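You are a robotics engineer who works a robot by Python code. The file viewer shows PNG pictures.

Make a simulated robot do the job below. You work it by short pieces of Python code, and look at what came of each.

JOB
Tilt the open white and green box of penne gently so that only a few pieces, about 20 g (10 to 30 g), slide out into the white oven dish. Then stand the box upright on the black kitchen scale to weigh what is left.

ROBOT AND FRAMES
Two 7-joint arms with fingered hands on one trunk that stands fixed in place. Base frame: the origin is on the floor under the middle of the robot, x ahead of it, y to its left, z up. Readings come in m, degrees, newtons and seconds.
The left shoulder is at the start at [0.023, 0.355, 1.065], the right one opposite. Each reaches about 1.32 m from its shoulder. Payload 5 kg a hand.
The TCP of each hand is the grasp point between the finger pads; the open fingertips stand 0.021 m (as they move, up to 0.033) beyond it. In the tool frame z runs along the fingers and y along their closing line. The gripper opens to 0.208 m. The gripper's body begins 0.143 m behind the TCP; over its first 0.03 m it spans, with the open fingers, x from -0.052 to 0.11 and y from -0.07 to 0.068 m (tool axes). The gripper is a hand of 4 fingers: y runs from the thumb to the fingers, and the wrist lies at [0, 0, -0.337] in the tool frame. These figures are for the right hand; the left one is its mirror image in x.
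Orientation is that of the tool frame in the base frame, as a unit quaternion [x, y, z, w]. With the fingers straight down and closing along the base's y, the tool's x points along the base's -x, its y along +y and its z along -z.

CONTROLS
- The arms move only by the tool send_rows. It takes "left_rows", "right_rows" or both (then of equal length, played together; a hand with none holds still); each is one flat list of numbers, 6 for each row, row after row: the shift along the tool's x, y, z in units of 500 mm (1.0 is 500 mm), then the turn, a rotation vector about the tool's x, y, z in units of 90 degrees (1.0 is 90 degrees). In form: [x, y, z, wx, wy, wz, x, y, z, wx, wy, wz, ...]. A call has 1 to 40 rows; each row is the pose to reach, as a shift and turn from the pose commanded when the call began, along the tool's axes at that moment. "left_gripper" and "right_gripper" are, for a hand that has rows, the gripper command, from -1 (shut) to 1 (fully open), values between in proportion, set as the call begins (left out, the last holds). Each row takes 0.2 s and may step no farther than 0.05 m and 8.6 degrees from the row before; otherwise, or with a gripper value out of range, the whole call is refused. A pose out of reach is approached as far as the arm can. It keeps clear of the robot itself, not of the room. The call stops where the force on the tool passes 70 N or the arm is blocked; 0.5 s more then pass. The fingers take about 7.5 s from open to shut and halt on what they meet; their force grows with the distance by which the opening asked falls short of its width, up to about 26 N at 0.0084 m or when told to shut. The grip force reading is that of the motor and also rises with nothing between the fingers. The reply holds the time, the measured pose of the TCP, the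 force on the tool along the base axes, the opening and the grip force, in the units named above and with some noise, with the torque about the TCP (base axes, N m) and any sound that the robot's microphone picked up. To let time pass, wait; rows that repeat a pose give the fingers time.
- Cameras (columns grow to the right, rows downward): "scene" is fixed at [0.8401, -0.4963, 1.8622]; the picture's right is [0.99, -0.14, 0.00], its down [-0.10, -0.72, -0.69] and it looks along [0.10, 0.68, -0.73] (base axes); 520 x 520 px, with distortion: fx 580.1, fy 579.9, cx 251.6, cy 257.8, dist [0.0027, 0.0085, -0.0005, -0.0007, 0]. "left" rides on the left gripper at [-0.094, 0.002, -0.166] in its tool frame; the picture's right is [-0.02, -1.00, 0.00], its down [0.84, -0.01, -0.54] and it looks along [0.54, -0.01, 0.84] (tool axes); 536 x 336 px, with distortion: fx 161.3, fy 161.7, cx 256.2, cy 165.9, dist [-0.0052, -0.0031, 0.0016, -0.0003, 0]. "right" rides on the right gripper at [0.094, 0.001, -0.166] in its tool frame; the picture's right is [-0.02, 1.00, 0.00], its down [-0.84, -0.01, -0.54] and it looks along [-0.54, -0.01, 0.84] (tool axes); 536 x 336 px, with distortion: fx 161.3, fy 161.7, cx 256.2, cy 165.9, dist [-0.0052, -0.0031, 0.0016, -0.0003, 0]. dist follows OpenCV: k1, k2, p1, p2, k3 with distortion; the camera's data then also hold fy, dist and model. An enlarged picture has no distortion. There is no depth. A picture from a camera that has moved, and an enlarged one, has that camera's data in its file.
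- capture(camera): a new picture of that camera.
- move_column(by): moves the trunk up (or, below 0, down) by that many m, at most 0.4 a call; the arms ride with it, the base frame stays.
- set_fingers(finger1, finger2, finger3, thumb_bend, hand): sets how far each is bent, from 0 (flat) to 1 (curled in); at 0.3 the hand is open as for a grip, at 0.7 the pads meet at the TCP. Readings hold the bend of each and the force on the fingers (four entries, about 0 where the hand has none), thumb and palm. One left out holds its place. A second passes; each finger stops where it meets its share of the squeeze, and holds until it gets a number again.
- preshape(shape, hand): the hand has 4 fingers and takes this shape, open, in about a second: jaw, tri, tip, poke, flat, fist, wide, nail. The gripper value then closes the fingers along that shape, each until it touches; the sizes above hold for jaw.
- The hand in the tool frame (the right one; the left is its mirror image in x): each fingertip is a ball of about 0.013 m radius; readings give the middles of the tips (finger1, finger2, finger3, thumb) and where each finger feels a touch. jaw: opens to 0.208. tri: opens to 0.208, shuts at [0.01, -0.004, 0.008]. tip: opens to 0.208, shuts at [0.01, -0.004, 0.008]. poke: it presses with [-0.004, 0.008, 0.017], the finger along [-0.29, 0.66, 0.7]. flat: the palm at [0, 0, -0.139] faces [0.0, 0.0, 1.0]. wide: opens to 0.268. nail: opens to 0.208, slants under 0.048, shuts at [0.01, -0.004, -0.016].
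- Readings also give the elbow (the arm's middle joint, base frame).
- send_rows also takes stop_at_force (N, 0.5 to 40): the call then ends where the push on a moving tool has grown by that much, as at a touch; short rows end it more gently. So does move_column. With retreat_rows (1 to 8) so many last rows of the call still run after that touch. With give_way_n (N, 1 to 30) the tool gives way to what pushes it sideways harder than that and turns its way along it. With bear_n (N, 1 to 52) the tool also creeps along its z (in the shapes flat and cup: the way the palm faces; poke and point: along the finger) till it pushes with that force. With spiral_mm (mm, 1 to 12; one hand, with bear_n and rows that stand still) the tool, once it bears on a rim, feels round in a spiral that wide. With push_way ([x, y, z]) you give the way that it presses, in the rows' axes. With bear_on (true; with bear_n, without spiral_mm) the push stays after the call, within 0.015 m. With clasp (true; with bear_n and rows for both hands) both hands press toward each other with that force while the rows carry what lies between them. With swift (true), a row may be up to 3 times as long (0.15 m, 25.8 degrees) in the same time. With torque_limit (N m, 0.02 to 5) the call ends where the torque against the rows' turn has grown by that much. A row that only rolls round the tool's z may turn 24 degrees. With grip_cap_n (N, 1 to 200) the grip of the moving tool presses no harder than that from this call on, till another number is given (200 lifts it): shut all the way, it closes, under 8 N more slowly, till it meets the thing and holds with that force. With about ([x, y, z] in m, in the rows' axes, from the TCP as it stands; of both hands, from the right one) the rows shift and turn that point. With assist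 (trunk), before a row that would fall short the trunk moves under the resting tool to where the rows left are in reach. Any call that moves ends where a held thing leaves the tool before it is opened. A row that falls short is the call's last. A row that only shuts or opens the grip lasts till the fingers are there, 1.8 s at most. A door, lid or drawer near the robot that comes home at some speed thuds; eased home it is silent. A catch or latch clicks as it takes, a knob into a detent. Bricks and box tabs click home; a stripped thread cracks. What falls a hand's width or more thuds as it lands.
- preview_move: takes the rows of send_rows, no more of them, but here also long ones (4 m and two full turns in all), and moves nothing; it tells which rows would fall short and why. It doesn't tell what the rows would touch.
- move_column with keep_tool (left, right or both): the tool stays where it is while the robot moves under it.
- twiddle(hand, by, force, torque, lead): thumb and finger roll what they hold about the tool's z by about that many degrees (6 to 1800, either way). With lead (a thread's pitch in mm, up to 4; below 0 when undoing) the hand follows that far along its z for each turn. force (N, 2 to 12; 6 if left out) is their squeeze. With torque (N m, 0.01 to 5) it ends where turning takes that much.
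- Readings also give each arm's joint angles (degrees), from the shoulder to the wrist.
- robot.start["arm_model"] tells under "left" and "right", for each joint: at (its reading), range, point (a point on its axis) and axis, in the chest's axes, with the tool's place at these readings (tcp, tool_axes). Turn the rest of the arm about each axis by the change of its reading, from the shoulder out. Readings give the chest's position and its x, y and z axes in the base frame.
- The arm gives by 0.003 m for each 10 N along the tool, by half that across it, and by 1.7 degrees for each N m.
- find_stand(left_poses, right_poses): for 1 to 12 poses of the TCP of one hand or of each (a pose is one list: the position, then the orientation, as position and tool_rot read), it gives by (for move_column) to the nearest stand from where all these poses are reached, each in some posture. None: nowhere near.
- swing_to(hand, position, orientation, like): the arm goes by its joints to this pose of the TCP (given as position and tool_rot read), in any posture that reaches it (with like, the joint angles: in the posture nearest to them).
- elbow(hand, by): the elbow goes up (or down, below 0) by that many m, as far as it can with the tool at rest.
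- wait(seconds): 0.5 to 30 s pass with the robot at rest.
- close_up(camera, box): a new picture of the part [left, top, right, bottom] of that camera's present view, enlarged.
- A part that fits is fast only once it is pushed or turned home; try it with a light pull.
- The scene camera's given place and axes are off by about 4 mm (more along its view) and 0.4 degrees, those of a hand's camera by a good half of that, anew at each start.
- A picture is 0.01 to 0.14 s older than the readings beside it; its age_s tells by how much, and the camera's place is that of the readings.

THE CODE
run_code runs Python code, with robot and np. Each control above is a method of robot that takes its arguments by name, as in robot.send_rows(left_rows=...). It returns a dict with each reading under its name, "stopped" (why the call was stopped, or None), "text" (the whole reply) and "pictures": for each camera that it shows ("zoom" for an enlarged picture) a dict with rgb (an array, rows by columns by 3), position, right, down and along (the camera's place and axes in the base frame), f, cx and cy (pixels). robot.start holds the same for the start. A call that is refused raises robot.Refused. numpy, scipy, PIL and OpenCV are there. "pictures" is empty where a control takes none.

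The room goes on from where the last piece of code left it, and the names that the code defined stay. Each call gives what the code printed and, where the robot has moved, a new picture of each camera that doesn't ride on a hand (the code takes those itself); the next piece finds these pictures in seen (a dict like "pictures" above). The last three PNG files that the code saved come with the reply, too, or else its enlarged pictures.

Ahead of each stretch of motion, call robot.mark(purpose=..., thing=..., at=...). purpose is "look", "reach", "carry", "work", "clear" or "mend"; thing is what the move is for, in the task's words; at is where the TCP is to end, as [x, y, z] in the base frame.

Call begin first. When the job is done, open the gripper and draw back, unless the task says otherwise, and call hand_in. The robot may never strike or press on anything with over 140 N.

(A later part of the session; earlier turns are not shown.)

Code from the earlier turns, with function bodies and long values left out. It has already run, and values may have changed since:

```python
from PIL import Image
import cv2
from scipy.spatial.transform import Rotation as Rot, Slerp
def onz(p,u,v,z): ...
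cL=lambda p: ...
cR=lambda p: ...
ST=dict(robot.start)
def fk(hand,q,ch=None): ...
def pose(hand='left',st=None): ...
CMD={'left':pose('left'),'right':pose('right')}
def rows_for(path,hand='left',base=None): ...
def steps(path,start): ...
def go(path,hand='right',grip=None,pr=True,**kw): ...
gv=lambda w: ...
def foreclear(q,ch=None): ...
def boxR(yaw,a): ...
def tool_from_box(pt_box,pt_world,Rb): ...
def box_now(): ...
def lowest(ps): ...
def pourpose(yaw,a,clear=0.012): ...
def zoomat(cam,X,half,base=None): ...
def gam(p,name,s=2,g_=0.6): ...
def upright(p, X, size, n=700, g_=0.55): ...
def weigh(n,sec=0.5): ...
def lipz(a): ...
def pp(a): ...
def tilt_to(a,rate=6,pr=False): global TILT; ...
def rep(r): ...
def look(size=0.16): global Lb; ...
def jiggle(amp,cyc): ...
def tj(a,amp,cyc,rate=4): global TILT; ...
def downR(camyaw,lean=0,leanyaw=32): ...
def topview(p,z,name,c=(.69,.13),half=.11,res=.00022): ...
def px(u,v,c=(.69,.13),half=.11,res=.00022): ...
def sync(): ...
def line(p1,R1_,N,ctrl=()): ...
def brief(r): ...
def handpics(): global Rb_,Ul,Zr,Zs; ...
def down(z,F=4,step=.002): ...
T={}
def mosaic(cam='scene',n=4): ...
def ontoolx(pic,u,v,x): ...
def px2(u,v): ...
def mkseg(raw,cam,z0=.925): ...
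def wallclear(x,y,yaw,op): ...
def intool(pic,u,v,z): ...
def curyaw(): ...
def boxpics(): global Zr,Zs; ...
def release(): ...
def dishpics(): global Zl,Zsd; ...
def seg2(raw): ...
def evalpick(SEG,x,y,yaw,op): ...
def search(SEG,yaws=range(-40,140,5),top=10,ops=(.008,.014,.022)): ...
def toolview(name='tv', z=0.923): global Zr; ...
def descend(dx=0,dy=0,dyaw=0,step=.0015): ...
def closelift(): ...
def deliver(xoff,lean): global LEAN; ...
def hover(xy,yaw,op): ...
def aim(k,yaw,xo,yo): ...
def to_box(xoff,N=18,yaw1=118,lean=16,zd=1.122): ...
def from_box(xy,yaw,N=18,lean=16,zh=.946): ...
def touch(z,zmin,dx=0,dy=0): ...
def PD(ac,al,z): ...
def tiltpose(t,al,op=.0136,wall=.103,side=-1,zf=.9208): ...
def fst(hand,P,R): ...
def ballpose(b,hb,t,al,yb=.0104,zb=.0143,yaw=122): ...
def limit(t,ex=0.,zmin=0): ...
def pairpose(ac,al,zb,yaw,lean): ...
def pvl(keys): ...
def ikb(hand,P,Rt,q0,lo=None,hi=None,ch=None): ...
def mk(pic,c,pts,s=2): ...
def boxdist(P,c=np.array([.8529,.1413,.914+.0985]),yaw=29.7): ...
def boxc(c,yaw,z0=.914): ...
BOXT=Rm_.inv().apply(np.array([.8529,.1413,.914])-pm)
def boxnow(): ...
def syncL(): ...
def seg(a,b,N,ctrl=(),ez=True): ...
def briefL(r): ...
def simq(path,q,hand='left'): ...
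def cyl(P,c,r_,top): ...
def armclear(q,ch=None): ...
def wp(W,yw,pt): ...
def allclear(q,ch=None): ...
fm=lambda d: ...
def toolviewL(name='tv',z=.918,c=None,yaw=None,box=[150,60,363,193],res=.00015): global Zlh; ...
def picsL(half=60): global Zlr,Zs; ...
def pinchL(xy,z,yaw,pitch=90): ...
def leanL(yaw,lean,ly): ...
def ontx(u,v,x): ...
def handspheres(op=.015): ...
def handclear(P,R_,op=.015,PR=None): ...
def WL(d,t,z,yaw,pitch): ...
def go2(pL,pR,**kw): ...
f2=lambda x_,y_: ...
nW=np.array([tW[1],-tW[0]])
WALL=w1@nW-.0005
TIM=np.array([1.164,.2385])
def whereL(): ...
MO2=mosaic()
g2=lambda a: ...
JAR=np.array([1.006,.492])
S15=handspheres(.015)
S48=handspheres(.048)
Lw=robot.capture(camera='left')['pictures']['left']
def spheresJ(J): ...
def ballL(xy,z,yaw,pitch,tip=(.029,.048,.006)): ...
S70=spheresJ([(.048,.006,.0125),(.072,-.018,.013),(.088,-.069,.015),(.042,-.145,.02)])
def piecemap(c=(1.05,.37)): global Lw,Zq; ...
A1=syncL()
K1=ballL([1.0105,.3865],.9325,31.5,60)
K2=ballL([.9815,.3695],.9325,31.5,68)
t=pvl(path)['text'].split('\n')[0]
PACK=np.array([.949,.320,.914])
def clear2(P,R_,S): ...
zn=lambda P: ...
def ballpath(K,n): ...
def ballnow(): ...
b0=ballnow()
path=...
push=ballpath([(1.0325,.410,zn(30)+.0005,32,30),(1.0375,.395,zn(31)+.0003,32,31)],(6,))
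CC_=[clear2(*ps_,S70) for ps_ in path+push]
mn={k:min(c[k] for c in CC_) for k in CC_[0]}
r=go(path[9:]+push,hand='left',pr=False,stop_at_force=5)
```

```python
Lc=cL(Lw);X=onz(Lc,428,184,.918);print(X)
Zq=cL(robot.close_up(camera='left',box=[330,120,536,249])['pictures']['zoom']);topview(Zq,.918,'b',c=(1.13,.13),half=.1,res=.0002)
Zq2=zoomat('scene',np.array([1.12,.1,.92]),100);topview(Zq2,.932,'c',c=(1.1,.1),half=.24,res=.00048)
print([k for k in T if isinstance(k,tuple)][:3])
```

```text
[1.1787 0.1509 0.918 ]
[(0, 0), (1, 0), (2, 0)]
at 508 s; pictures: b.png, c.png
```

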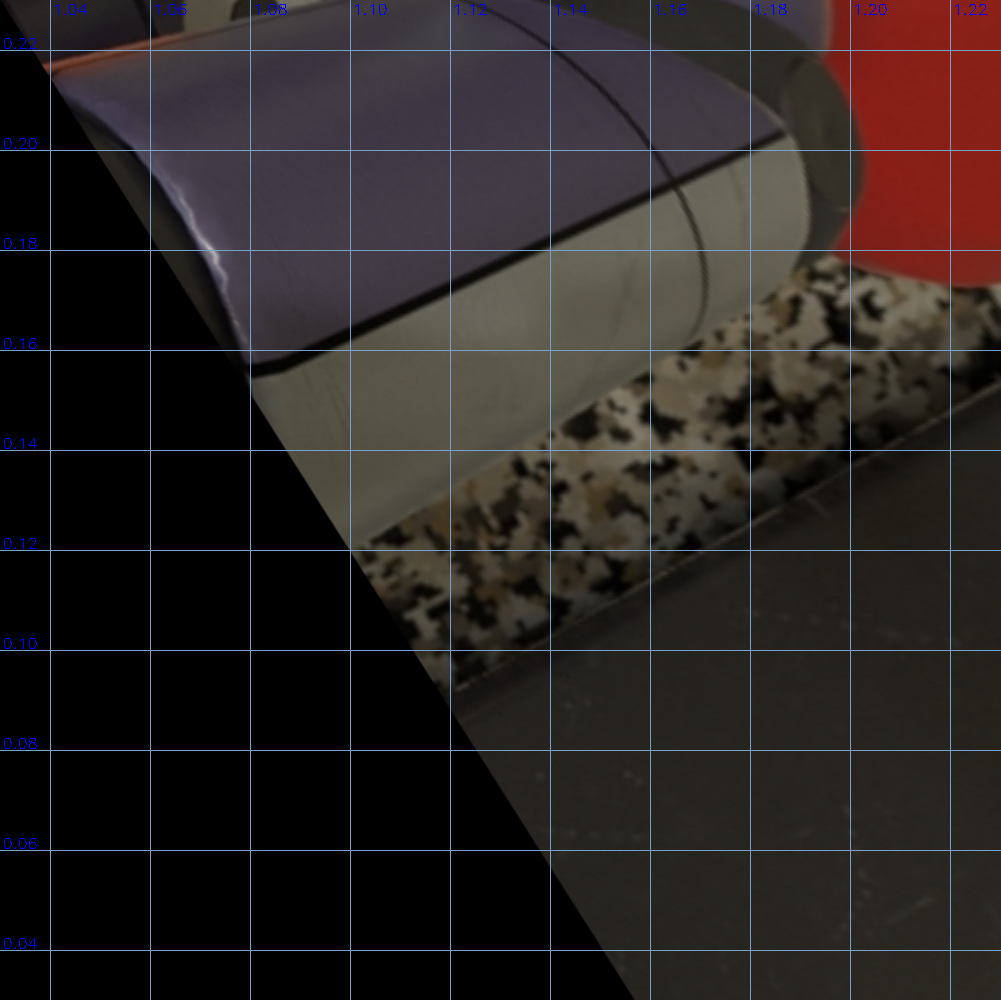

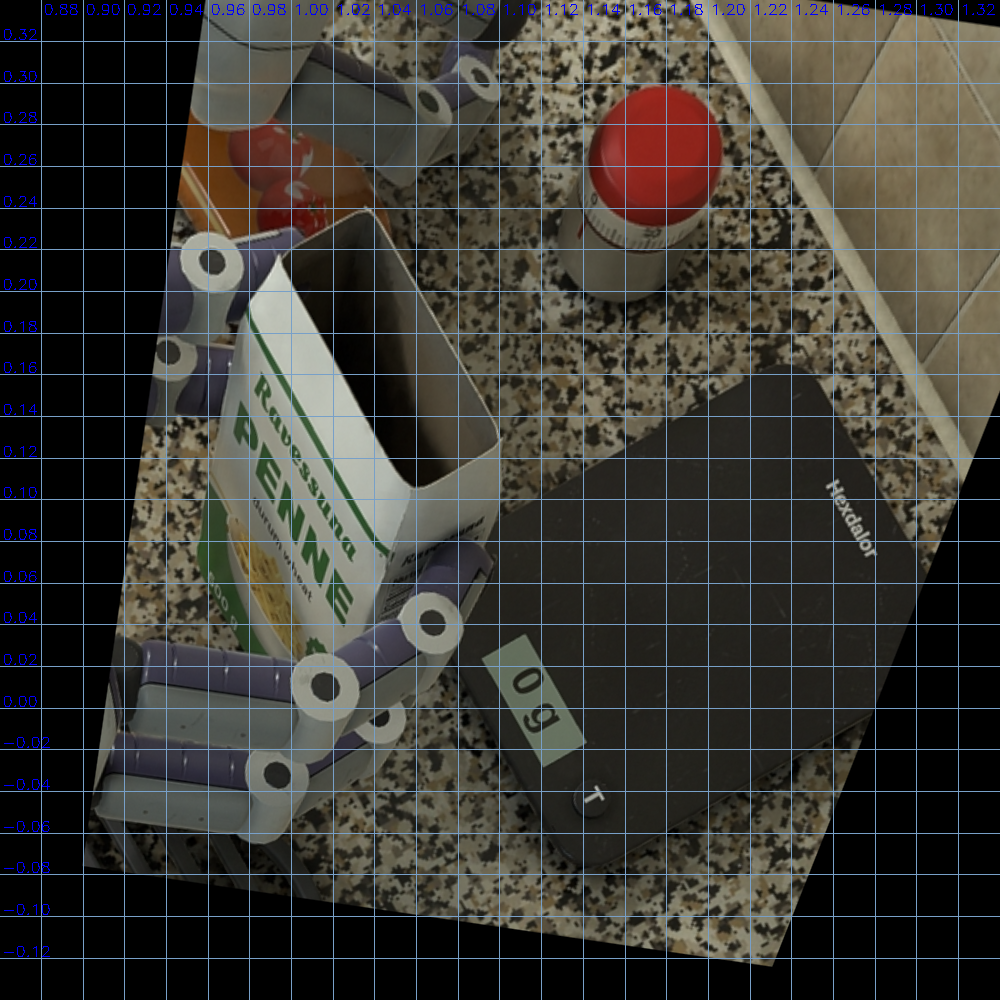

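```python
MO3=mosaic()
Image.fromarray(MO3[900:2080,600:2080]).save('a.png')
Lw2=robot.capture(camera='left')['pictures']['left'];Rw2=robot.capture(camera='right')['pictures']['right']
Image.fromarray(np.vstack([g2(Lw2['rgb']),g2(Rw2['rgb'])])).save('b.png')
def nd(a,b):
    f=lambda x:np.log(cv2.GaussianBlur(x.astype(np.float32),(0,0),2)+15);d=f(a)-f(b)
    for j in range(4):
        for i in range(4): s_=np.s_[j*520:(j+1)*520,i*520:(i+1)*520];d[s_]-=np.median(d[s_].reshape(-1,3),0)
    return np.clip(np.abs(d).mean(2)*400,0,255).astype(np.uint8)
Image.fromarray(cv2.resize(nd(MO3,MO2),(1040,1040),interpolation=cv2.INTER_AREA)).save('c.png')
```

```text
at 508 s; pictures: a.png, b.png, c.png
```

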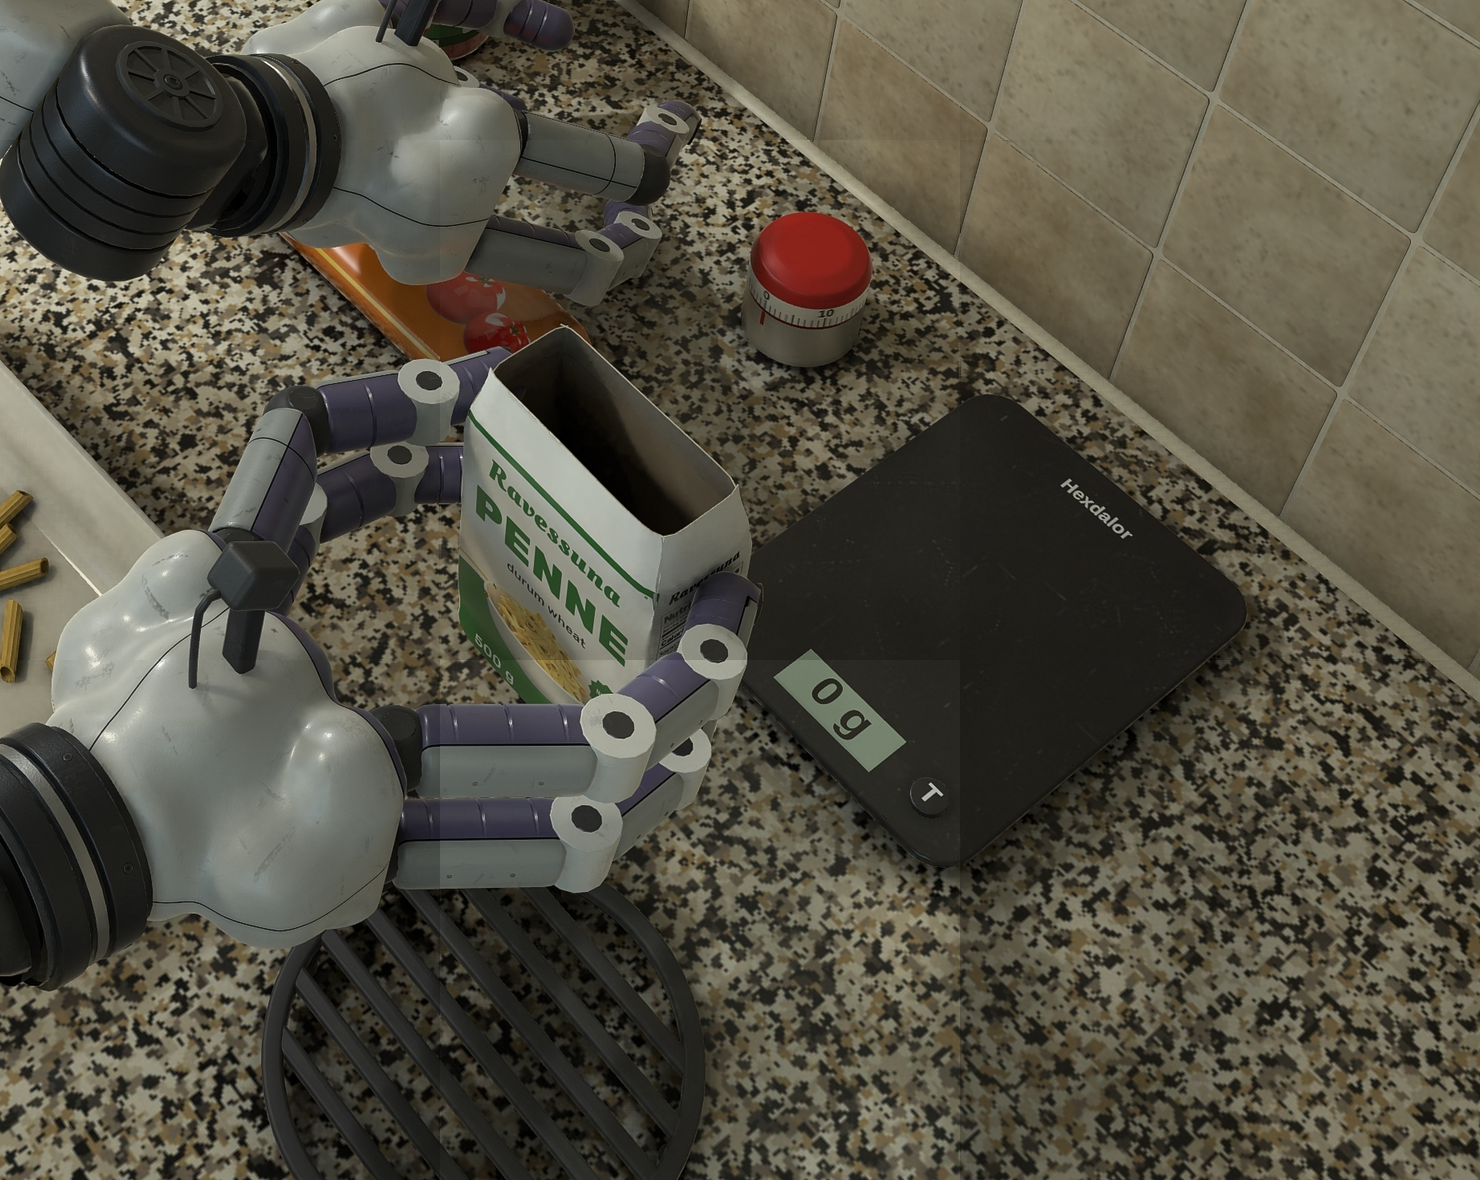

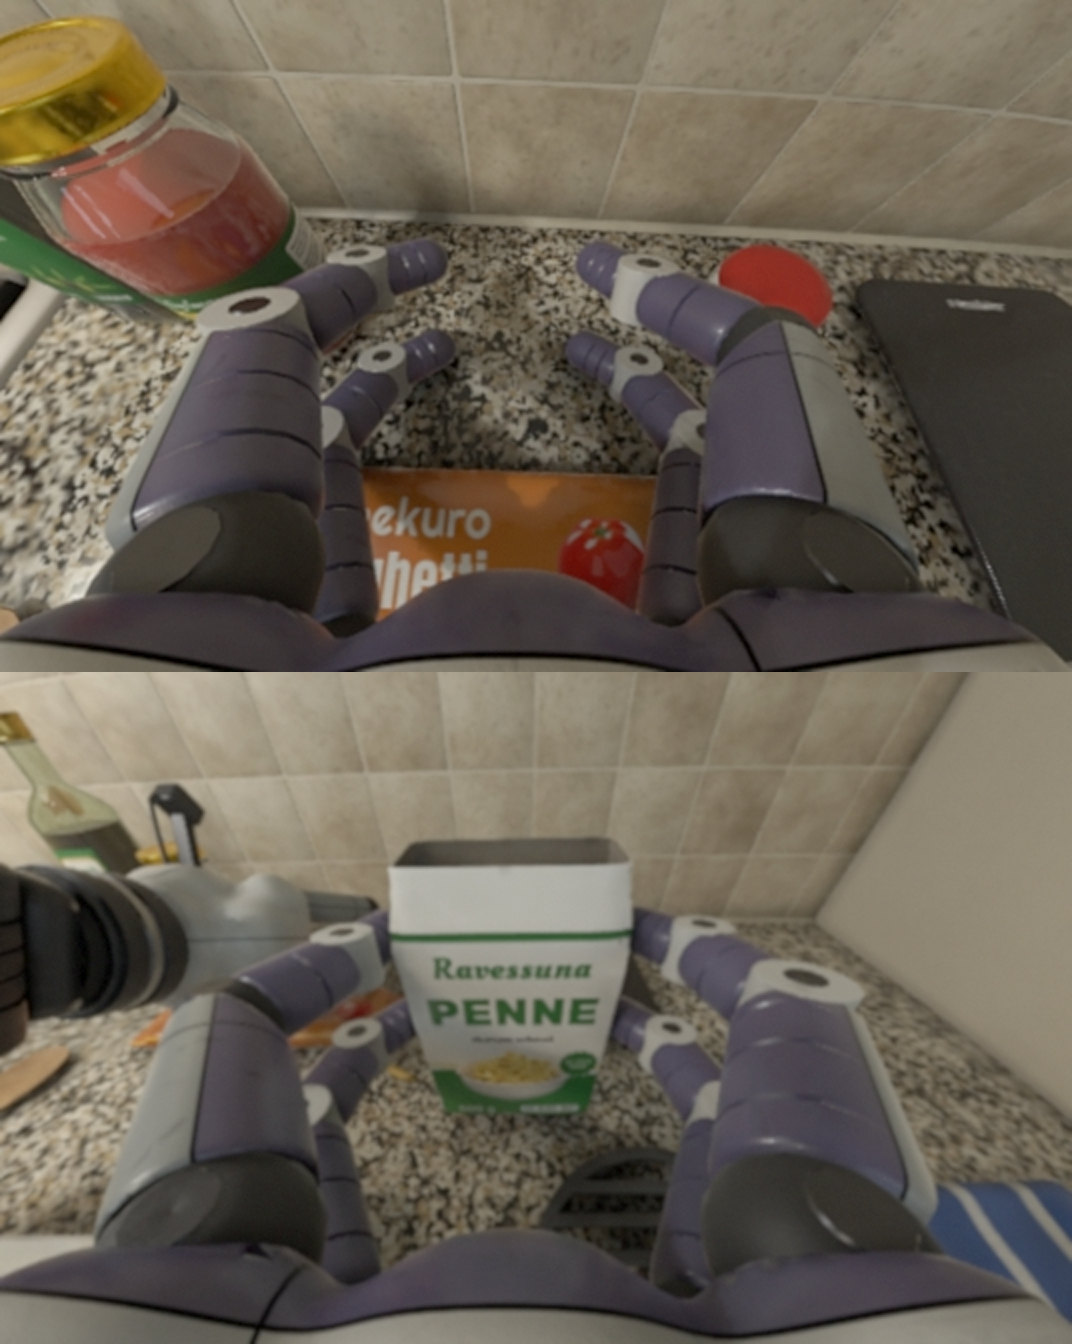

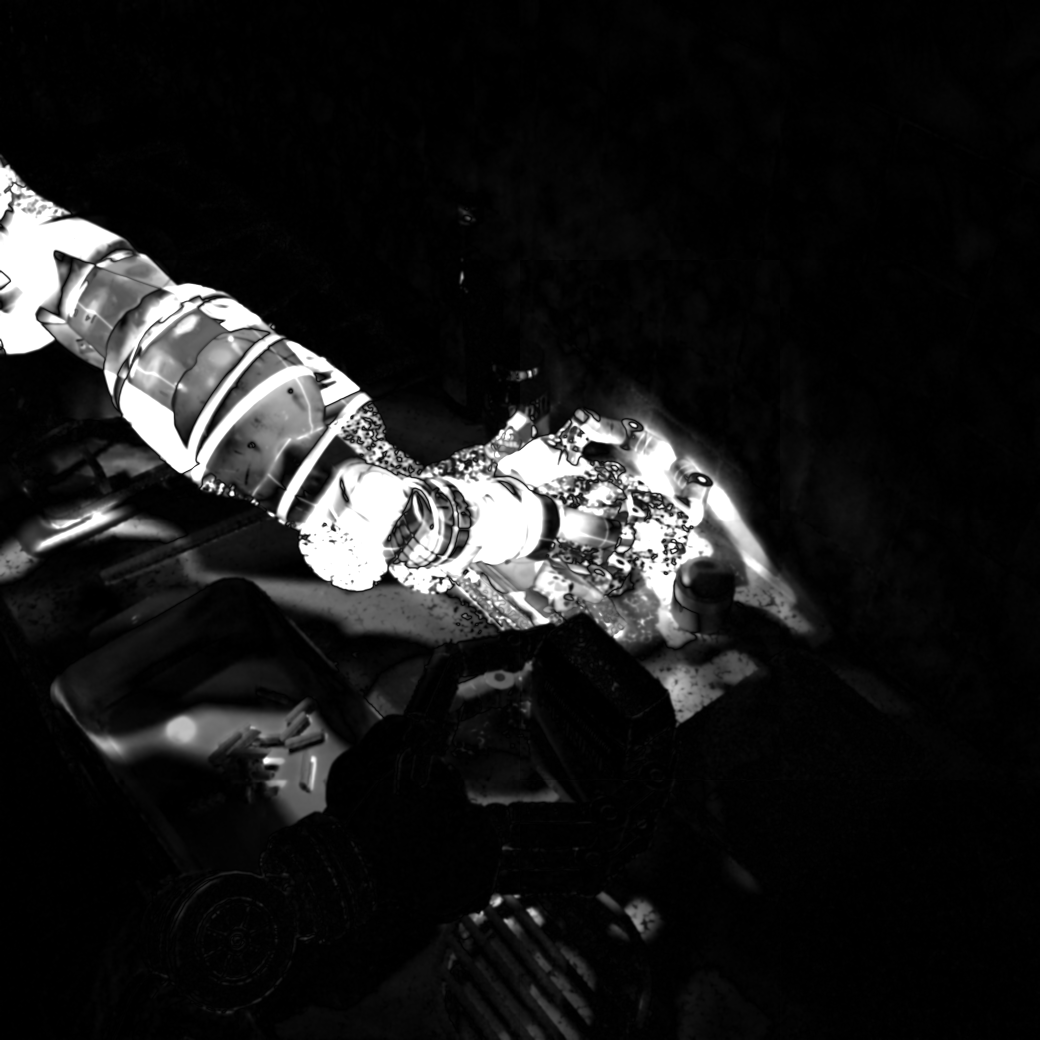

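```python
X=onz(cR(Rw2),201,200.5,.918);print(X)
Zq=cR(robot.close_up(camera='right',box=[150,168,252,232])['pictures']['zoom']);gam(Zq,'a',2,.9);topview(Zq,.918,'b',c=(round(X[0],2),round(X[1],2)),half=.1,res=.00025)
```

```text
[0.9774 0.1425 0.918 ]
at 508 s; pictures: a.png, b.png
```

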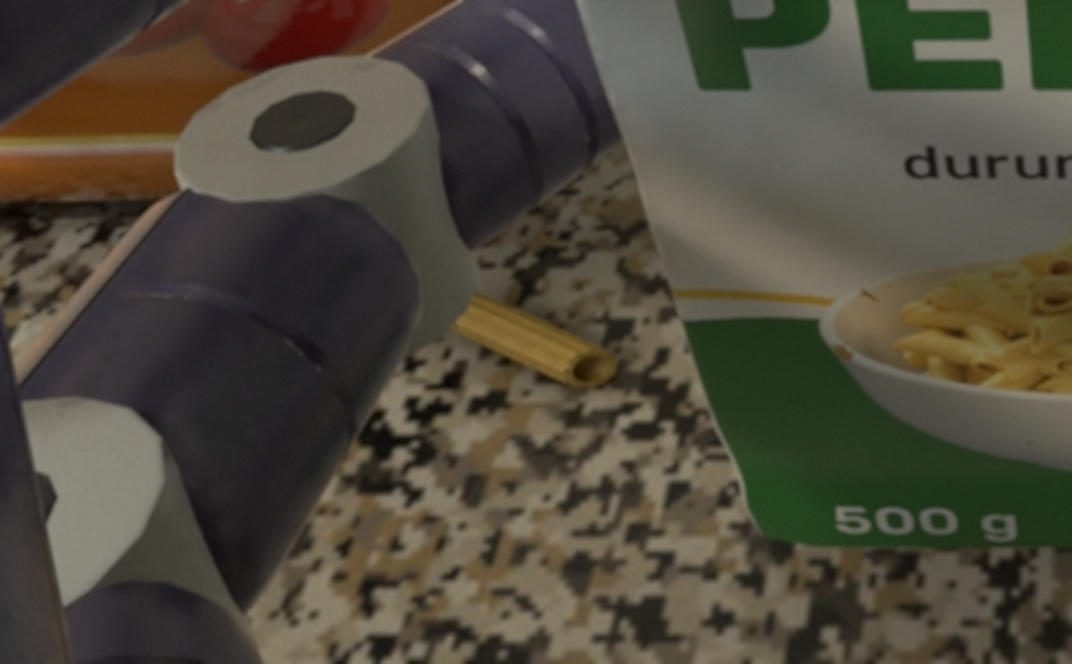

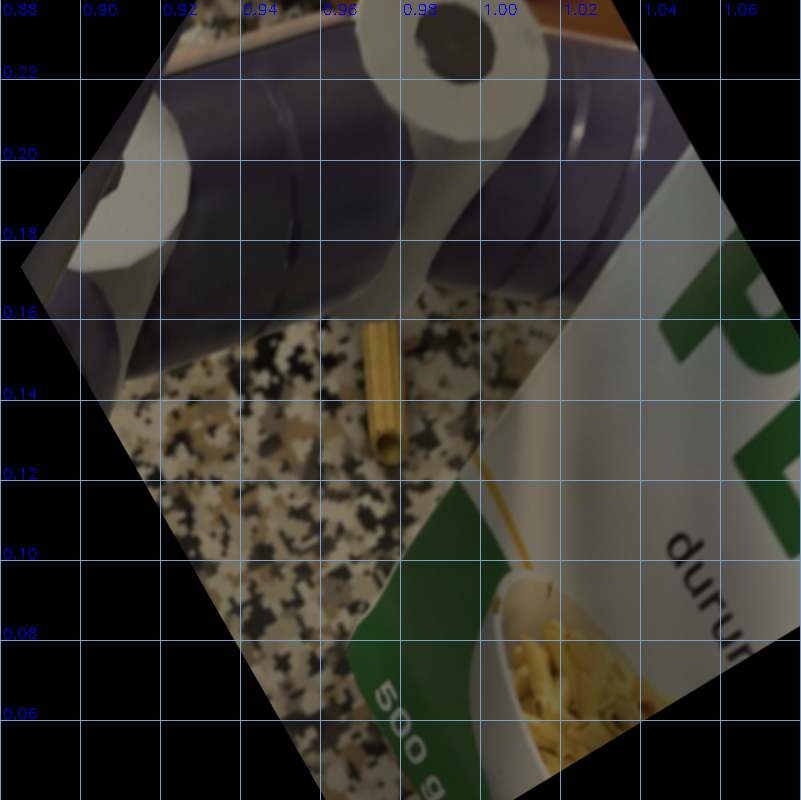

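```python
PC=np.array([.976,.1445])
def upperL(xy,z,yaw,lean):
    R_=leanL(yaw,lean,-15);return np.array([xy[0],xy[1],z])-R_.apply([-.029,0,-.0155]),R_
def clear3(P,R_,S,pr):
    Q=P+R_.apply(S[:,:3]);r_=S[:,3];o=clear2(P,R_,S);Rr_=pose('right')[1]
    RH=pr+Rr_.apply(np.array([(sx*.029,sy*y_,z_) for sx in(-1,1) for sy in(-1,1) for y_,z_ in((.07,.008),(.085,-.03),(.095,-.075),(.07,-.11),(.045,-.16))]+[(.094,0,-.17)]))
    o['box']=(boxdist(Q,pr+Rr_.apply(BOXT)+[0,0,.0985])-r_).min();o['rh']=(np.linalg.norm(Q[:,None]-RH,axis=2).min(1)-r_-.02).min()
    d=np.abs(Rot.from_euler('z',-29,degrees=True).apply(Q-[1.185,.047,.914]))-[.105,.085,.02];o['scale']=(np.linalg.norm(np.maximum(d,0),axis=1)-r_).min()
    return o
A1=syncL();AR=sync();H3=upperL(PC,.958,72,2.5);N=22
PH3=AR[0]+[-.04,-.115,.02]
pathL=seg(A1,H3,N,ctrl=[A1[0]+[-.005,-.02,.09],np.array([.97,.25,1.06]),H3[0]+[-.015,.01,.09]])
pathR=seg(AR,(PH3,AR[1]),12,ctrl=[AR[0]+[0,-.01,.025]]);pathR+=[pathR[-1]]*(N-12)
for i in range(0,N): 
    if i%2 or i<4: print(i,np.round(pathL[i][0],3),fm(clear3(*pathL[i],S70 if i<3 else S48 if i<9 else S15,pathR[i][0])))
print(fm(clear3(*upperL(PC,.927,72,1.5),S15,PH3)))
print(steps(pathL,A1),robot.preview_move(left_rows=rows_for(pathL,'left'),right_rows=rows_for(pathR,'right'))['text'].split('\n')[0])
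for q,e in simq(pathL+[upperL(PC,.927,72,1.5)],np.array(ST['left_joint angles']))[1::3]: print(np.round(q),round(e,4),np.round(fk('left',q)[2][3],2),fm(allclear(q)))
for q,e in simq(pathR[:12],np.array(ST['right_joint angles']),'right')[-1:]: print(np.round(q),np.round(fk('right',q)[2][[3,5]],2))
```

```text
0 [1.071 0.36  0.959] {'timer': 0.04, 'jar': 0.023, 'wall': 0.081, 'pack': 0.018, 'box': 0.106, 'rh': 0.052, 'scale': 0.141}
1 [1.07  0.358 0.965] {'timer': 0.041, 'jar': 0.024, 'wall': 0.082, 'pack': 0.023, 'box': 0.104, 'rh': 0.052, 'scale': 0.142}
2 [1.069 0.355 0.974] {'timer': 0.045, 'jar': 0.027, 'wall': 0.083, 'pack': 0.029, 'box': 0.103, 'rh': 0.055, 'scale': 0.143}
3 [1.065 0.35  0.985] {'timer': 0.047, 'jar': 0.029, 'wall': 0.106, 'pack': 0.036, 'box': 0.103, 'rh': 0.061, 'scale': 0.133}
5 [1.051 0.329 1.011] {'timer': 0.059, 'jar': 0.051, 'wall': 0.121, 'pack': 0.049, 'box': 0.113, 'rh': 0.087, 'scale': 0.144}
7 [1.029 0.298 1.029] {'timer': 0.086, 'jar': 0.085, 'wall': 0.146, 'pack': 0.068, 'box': 0.126, 'rh': 0.111, 'scale': 0.151}
9 [1.006 0.26  1.036] {'timer': 0.114, 'jar': 0.136, 'wall': 0.18, 'pack': 0.08, 'box': 0.133, 'rh': 0.126, 'scale': 0.154}
11 [0.986 0.22  1.034] {'timer': 0.125, 'jar': 0.18, 'wall': 0.209, 'pack': 0.084, 'box': 0.121, 'rh': 0.117, 'scale': 0.137}
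13 [0.972 0.181 1.021] {'timer': 0.133, 'jar': 0.223, 'wall': 0.231, 'pack': 0.087, 'box': 0.097, 'rh': 0.093, 'scale': 0.116}
15 [0.964 0.147 0.999] {'timer': 0.136, 'jar': 0.249, 'wall': 0.24, 'pack': 0.073, 'box': 0.077, 'rh': 0.072, 'scale': 0.092}
17 [0.964 0.125 0.971] {'timer': 0.134, 'jar': 0.239, 'wall': 0.239, 'pack': 0.05, 'box': 0.072, 'rh': 0.064, 'scale': 0.065}
19 [0.966 0.118 0.95 ] {'timer': 0.125, 'jar': 0.228, 'wall': 0.234, 'pack': 0.036, 'box': 0.079, 'rh': 0.068, 'scale': 0.047}
21 [0.968 0.117 0.942] {'timer': 0.12, 'jar': 0.224, 'wall': 0.231, 'pack': 0.032, 'box': 0.083, 'rh': 0.072, 'scale': 0.04}
{'timer': 0.115, 'jar': 0.221, 'wall': 0.231, 'pack': 0.027, 'box': 0.083, 'rh': 0.073, 'scale': 0.022}
(np.float64(0.022680148773847435), np.float64(4.209408805193653)) every row is in reach
[ 109.   20. -125.   75. -126.   69.   13.] 0.0 [0.49 0.5  1.3 ] {'pot': 0.108, 'poth': 0.096, 'pan': 0.352, 'top': 1.378, 'hpot': 0.323, 'hz': 0.91}
[ 110.   19. -120.   71. -117.   72.    9.] 0.0 [0.49 0.49 1.31] {'pot': 0.129, 'poth': 0.126, 'pan': 0.366, 'top': 1.393, 'hpot': 0.326, 'hz': 0.941}
[ 111.   16. -115.   66. -105.   79.    7.] 0.0 [0.49 0.46 1.33] {'pot': 0.151, 'poth': 0.156, 'pan': 0.388, 'top': 1.407, 'hpot': 0.338, 'hz': 0.971}
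[ 111.   12. -109.   59.  -96.   85.    8.] 0.0 [0.5  0.43 1.33] {'pot': 0.166, 'poth': 0.166, 'pan': 0.408, 'top': 1.407, 'hpot': 0.348, 'hz': 0.982}
[ 108.    8. -105.   50.  -88.   89.   11.] 0.0 [0.51 0.39 1.31] {'pot': 0.177, 'poth': 0.167, 'pan': 0.425, 'top': 1.418, 'hpot': 0.374, 'hz': 0.975}
[ 104.    3. -102.   40.  -82.   91.   12.] 0.0 [0.52 0.35 1.28] {'pot': 0.185, 'poth': 0.162, 'pan': 0.438, 'top': 1.398, 'hpot': 0.405, 'hz': 0.949}
[100.  -0. -99.  30. -79.  92.  11.] 0.0 [0.52 0.32 1.24] {'pot': 0.192, 'poth': 0.162, 'pan': 0.445, 'top': 1.367, 'hpot': 0.42, 'hz': 0.922}
[ 98.  -2. -99.  26. -78.  91.  10.] 0.0 [0.53 0.3  1.22] {'pot': 0.194, 'poth': 0.16, 'pan': 0.448, 'top': 1.328, 'hpot': 0.422, 'hz': 0.887}
[ 68.  38. -63. 105.  24. -41. 140.] [[ 0.42 -0.64  1.02]
 [ 0.67 -0.26  1.14]]
at 508 s; pictures: scene
```

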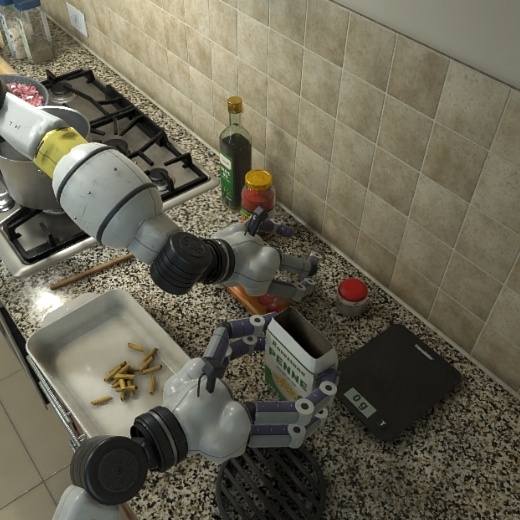

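```python
PH3=AR[0]+[-.045,-.095,.02];pathR=seg(AR,(PH3,AR[1]),12,ctrl=[AR[0]+[0,-.01,.025]]);pathR+=[pathR[-1]]*(N-12)
CC_=[clear3(*pathL[i],S48,pathR[i][0]) for i in range(N)];print(fm({k:min(c[k] for c in CC_) for k in CC_[0]}));assert min(min(c['box'],c['rh']) for c in CC_)>.03
robot.mark(purpose='mend',thing='penne on the counter',at=[.967,.117,.911])
r=go2(pathL,pathR,left_gripper=gv(.018));briefL(r);print(r['right_finger forces'],r['right_elbow']);toolviewL(box=[160,50,353,171]);picsL()
def tiltL():
    p,R_=pose('left');print('roll',np.degrees(np.arcsin(-R_.apply([0,1,0])[2])),'upper pair up',np.degrees(np.arcsin(-R_.apply([1,0,0])[2])))
tiltL()
```

```text
{'timer': 0.039, 'jar': 0.018, 'wall': 0.101, 'pack': 0.018, 'box': 0.053, 'rh': 0.049, 'scale': 0.03}
t 512.6 stop None p [0.9662, 0.1173, 0.942] F [-0.5, -0.5, 0.0] gap 0.0181 ff [0.0, 0.1, 0.0, 0.0, 0.1, 0.1] tips [[-0.0277, 0.022, -0.0158], [0.0295, 0.0206, -0.0163], [0.0287, -0.0214, -0.0159], [-0.0283, -0.022, -0.0149]] touch None q [99.3, -0.4, -97.8, 28.8, -79.3, 91.8, 10.8] elbow [0.5233, 0.3177, 1.2353] | R [0.9501, -0.0734, 1.0851] 0.1132 chest [0.0009, 0.0, 1.1611] ['stops so far: 1']
[14.2, 14.2, 14.0, 0.0, 14.4, 0.0] [0.4254, -0.6301, 1.0146]
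roll 2.5860376579030175 upper pair up 0.2507246241026968
at 513 s; pictures: scene, tv.png, a.png
```

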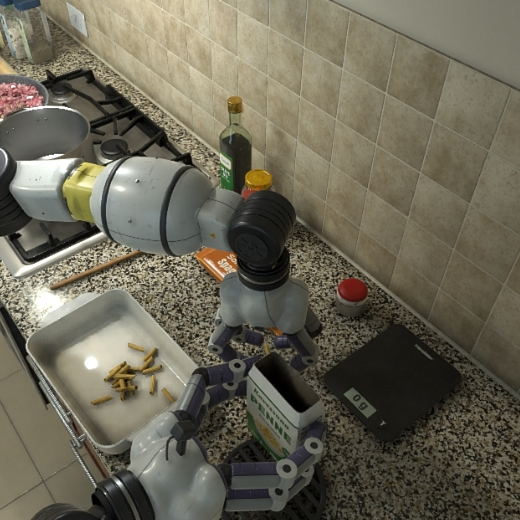

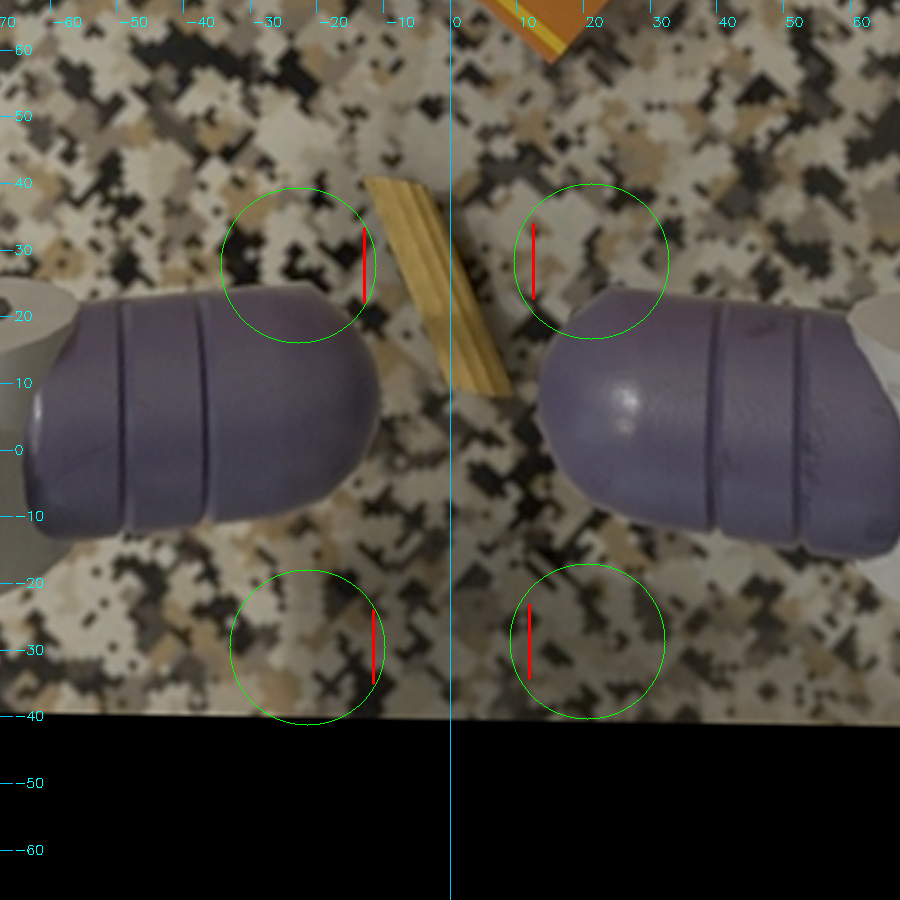

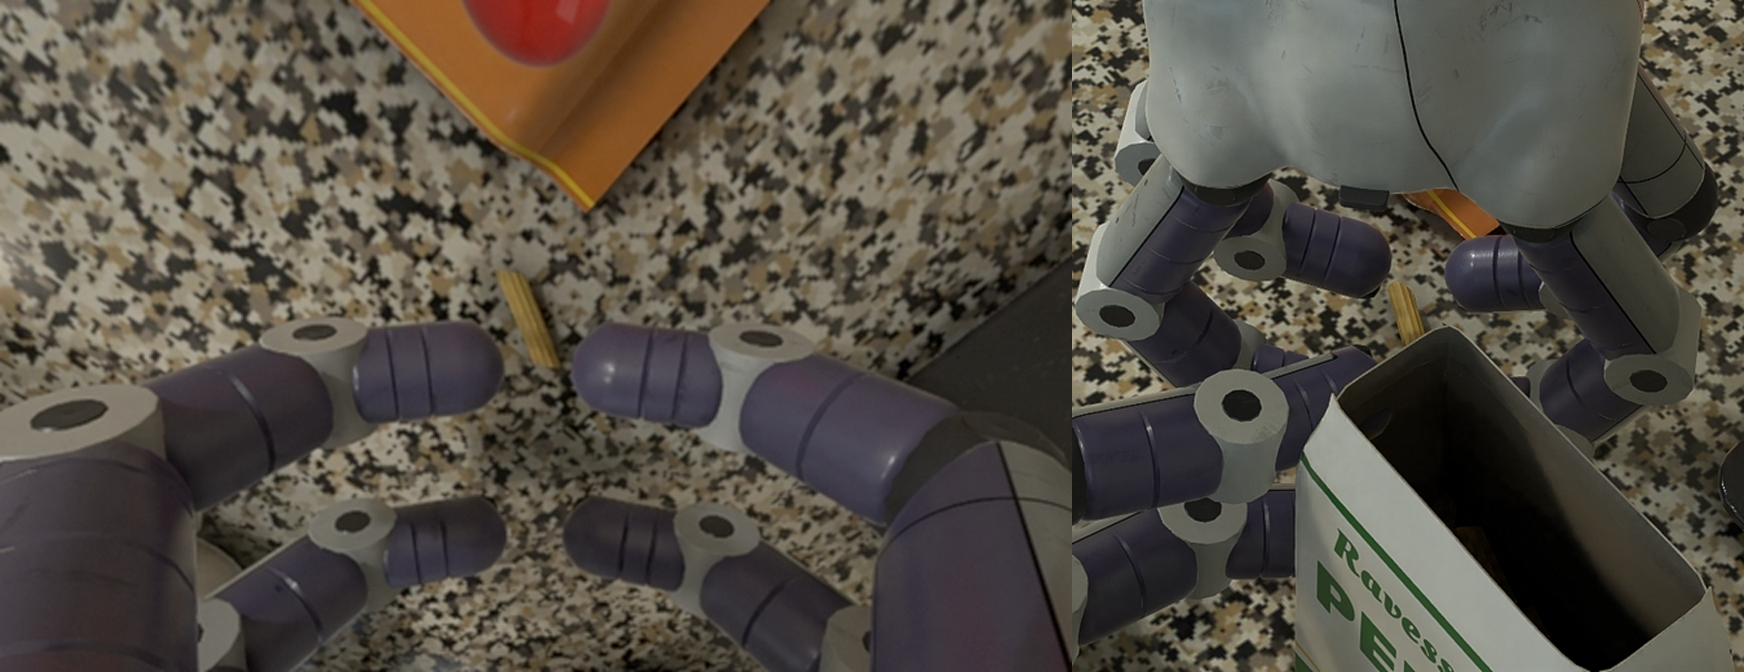

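```python
PC=np.array([.972,.1417]);A1=syncL()
path=seg(A1,upperL(PC,.9405,82,1.),6,ez=False)+[upperL(PC,z,82,1.) for z in np.arange(.9385,.9215,-.0015)]
print(pvl(path)['text'].split('\n')[0],np.round(simq(path,np.array(ST['left_joint angles']))[-1][0]),fm(clear3(*upperL(PC,.927,82,1),S15,pose('right')[0])))
r=go(path,hand='left',pr=False,stop_at_force=3);CMD['left']=(pose('left')[0],path[-1][1]);briefL(r);tiltL();toolviewL(box=[160,60,353,181]);picsL()
```

```text
every row is in reach [ 97.  -4. -99.  23. -79.  92.  18.] {'timer': 0.106, 'jar': 0.223, 'wall': 0.225, 'pack': 0.026, 'box': 0.068, 'rh': 0.05, 'scale': 0.015}
t 516.7 stop stopped in row 18 (left hand): the force on the tool changed by as much as was asked; the commanded pose now lies on the row's line, as far along as the tool got p [0.9666, 0.1127, 0.9108] F [0.2, 0.6, 1.2] gap 0.0181 ff [1.2, 0.9, 0.0, 0.1, 0.0, 0.0] tips [[-0.0277, 0.022, -0.0158], [0.029, 0.0219, -0.0157], [0.0287, -0.0214, -0.0159], [-0.0283, -0.022, -0.0149]] touch [[-0.0311, 0.0217, -0.0037], [0.0292, 0.0224, -0.003], None, None] q [96.9, -4.8, -98.4, 20.1, -79.3, 92.7, 16.4] elbow [0.5215, 0.2756, 1.2112] | R [0.9499, -0.0733, 1.0851] 0.1132 chest [0.0008, 0.0002, 1.1611] ['stops so far: 1', "stopped in row 18 (left hand): the force on the tool changed by as much as was asked; the commanded pose now lies on the row's line, as far along as the tool got"]
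roll 0.669515121012581 upper pair up -0.27691704131393746
at 517 s; pictures: scene, tv.png, a.png
```

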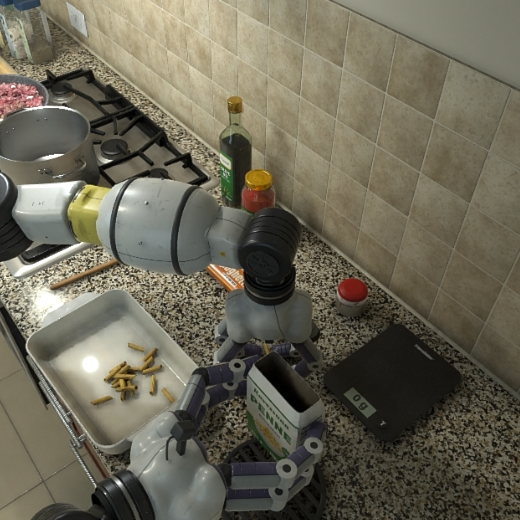

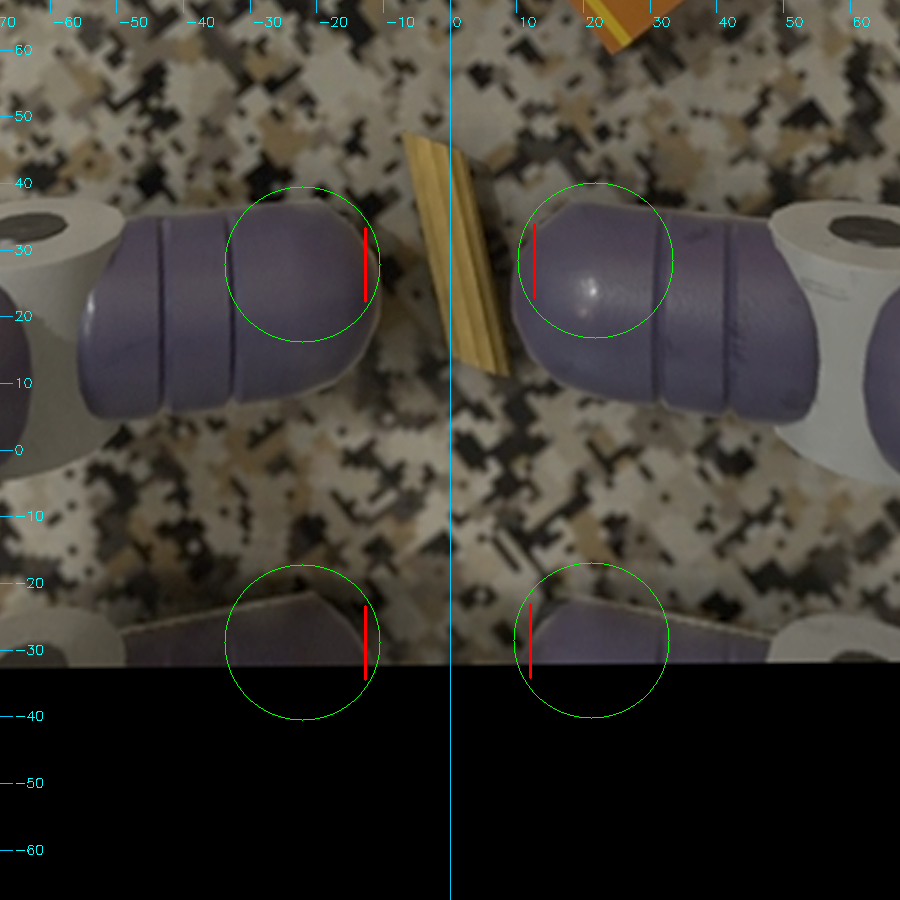

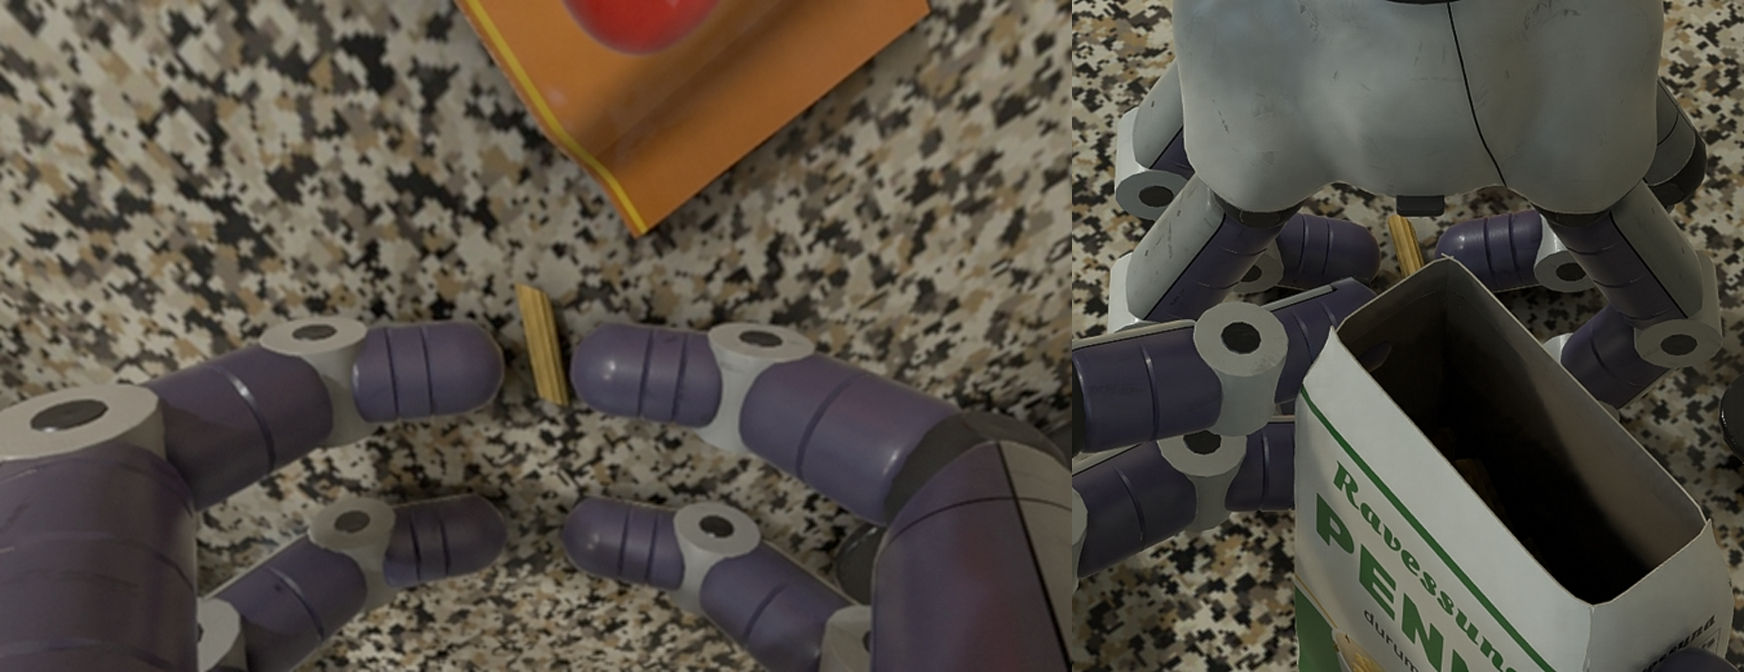

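```python
syncL();r=go([CMD['left']],hand='left',pr=False,grip=gv(.0005),grip_cap_n=2);briefL(r)
p0,Ra=syncL();r=go([(p0+[-.25*z,.06*z,z],Ra) for z in (.001,.003,.006,.01,.015,.02,.026,.032,.038)],hand='left',pr=False);briefL(r);print(r['right_finger forces']);picsL()
```

```text
t 521.8 stop None p [0.9669, 0.1125, 0.9121] F [-0.13, 0.04, 3.61] gap 0.0 ff [0.0, 0.1, 0.0, 0.0, 0.0, 0.1] tips [[-0.0288, 0.0107, -0.0151], [0.0289, 0.011, -0.014], [0.0296, -0.0112, -0.014], [-0.0288, -0.0096, -0.0154]] touch None q [97.0, -4.8, -98.4, 20.1, -79.3, 92.7, 16.5] elbow [0.5215, 0.2756, 1.2112] | R [0.9498, -0.0732, 1.0853] 0.1132 chest [0.0006, 0.0002, 1.1611] ['stops so far: 1']
t 524.3 stop None p [0.9591, 0.1152, 0.948] F [-0.2, 0.1, -0.6] gap 0.0 ff [0.0, 0.1, 0.0, 0.0, 0.0, 0.1] tips [[-0.0292, 0.0103, -0.0143], [0.0289, 0.011, -0.014], [0.0296, -0.0112, -0.014], [-0.0288, -0.0096, -0.0154]] touch None q [99.5, -1.9, -97.8, 26.0, -78.9, 94.2, 19.5] elbow [0.5225, 0.3022, 1.2359] | R [0.9502, -0.0732, 1.0849] 0.1132 chest [0.001, 0.0001, 1.161] ['stops so far: 1']
[14.2, 14.1, 14.0, 0.1, 14.4, 0.0]
at 526 s; pictures: scene, a.png
```

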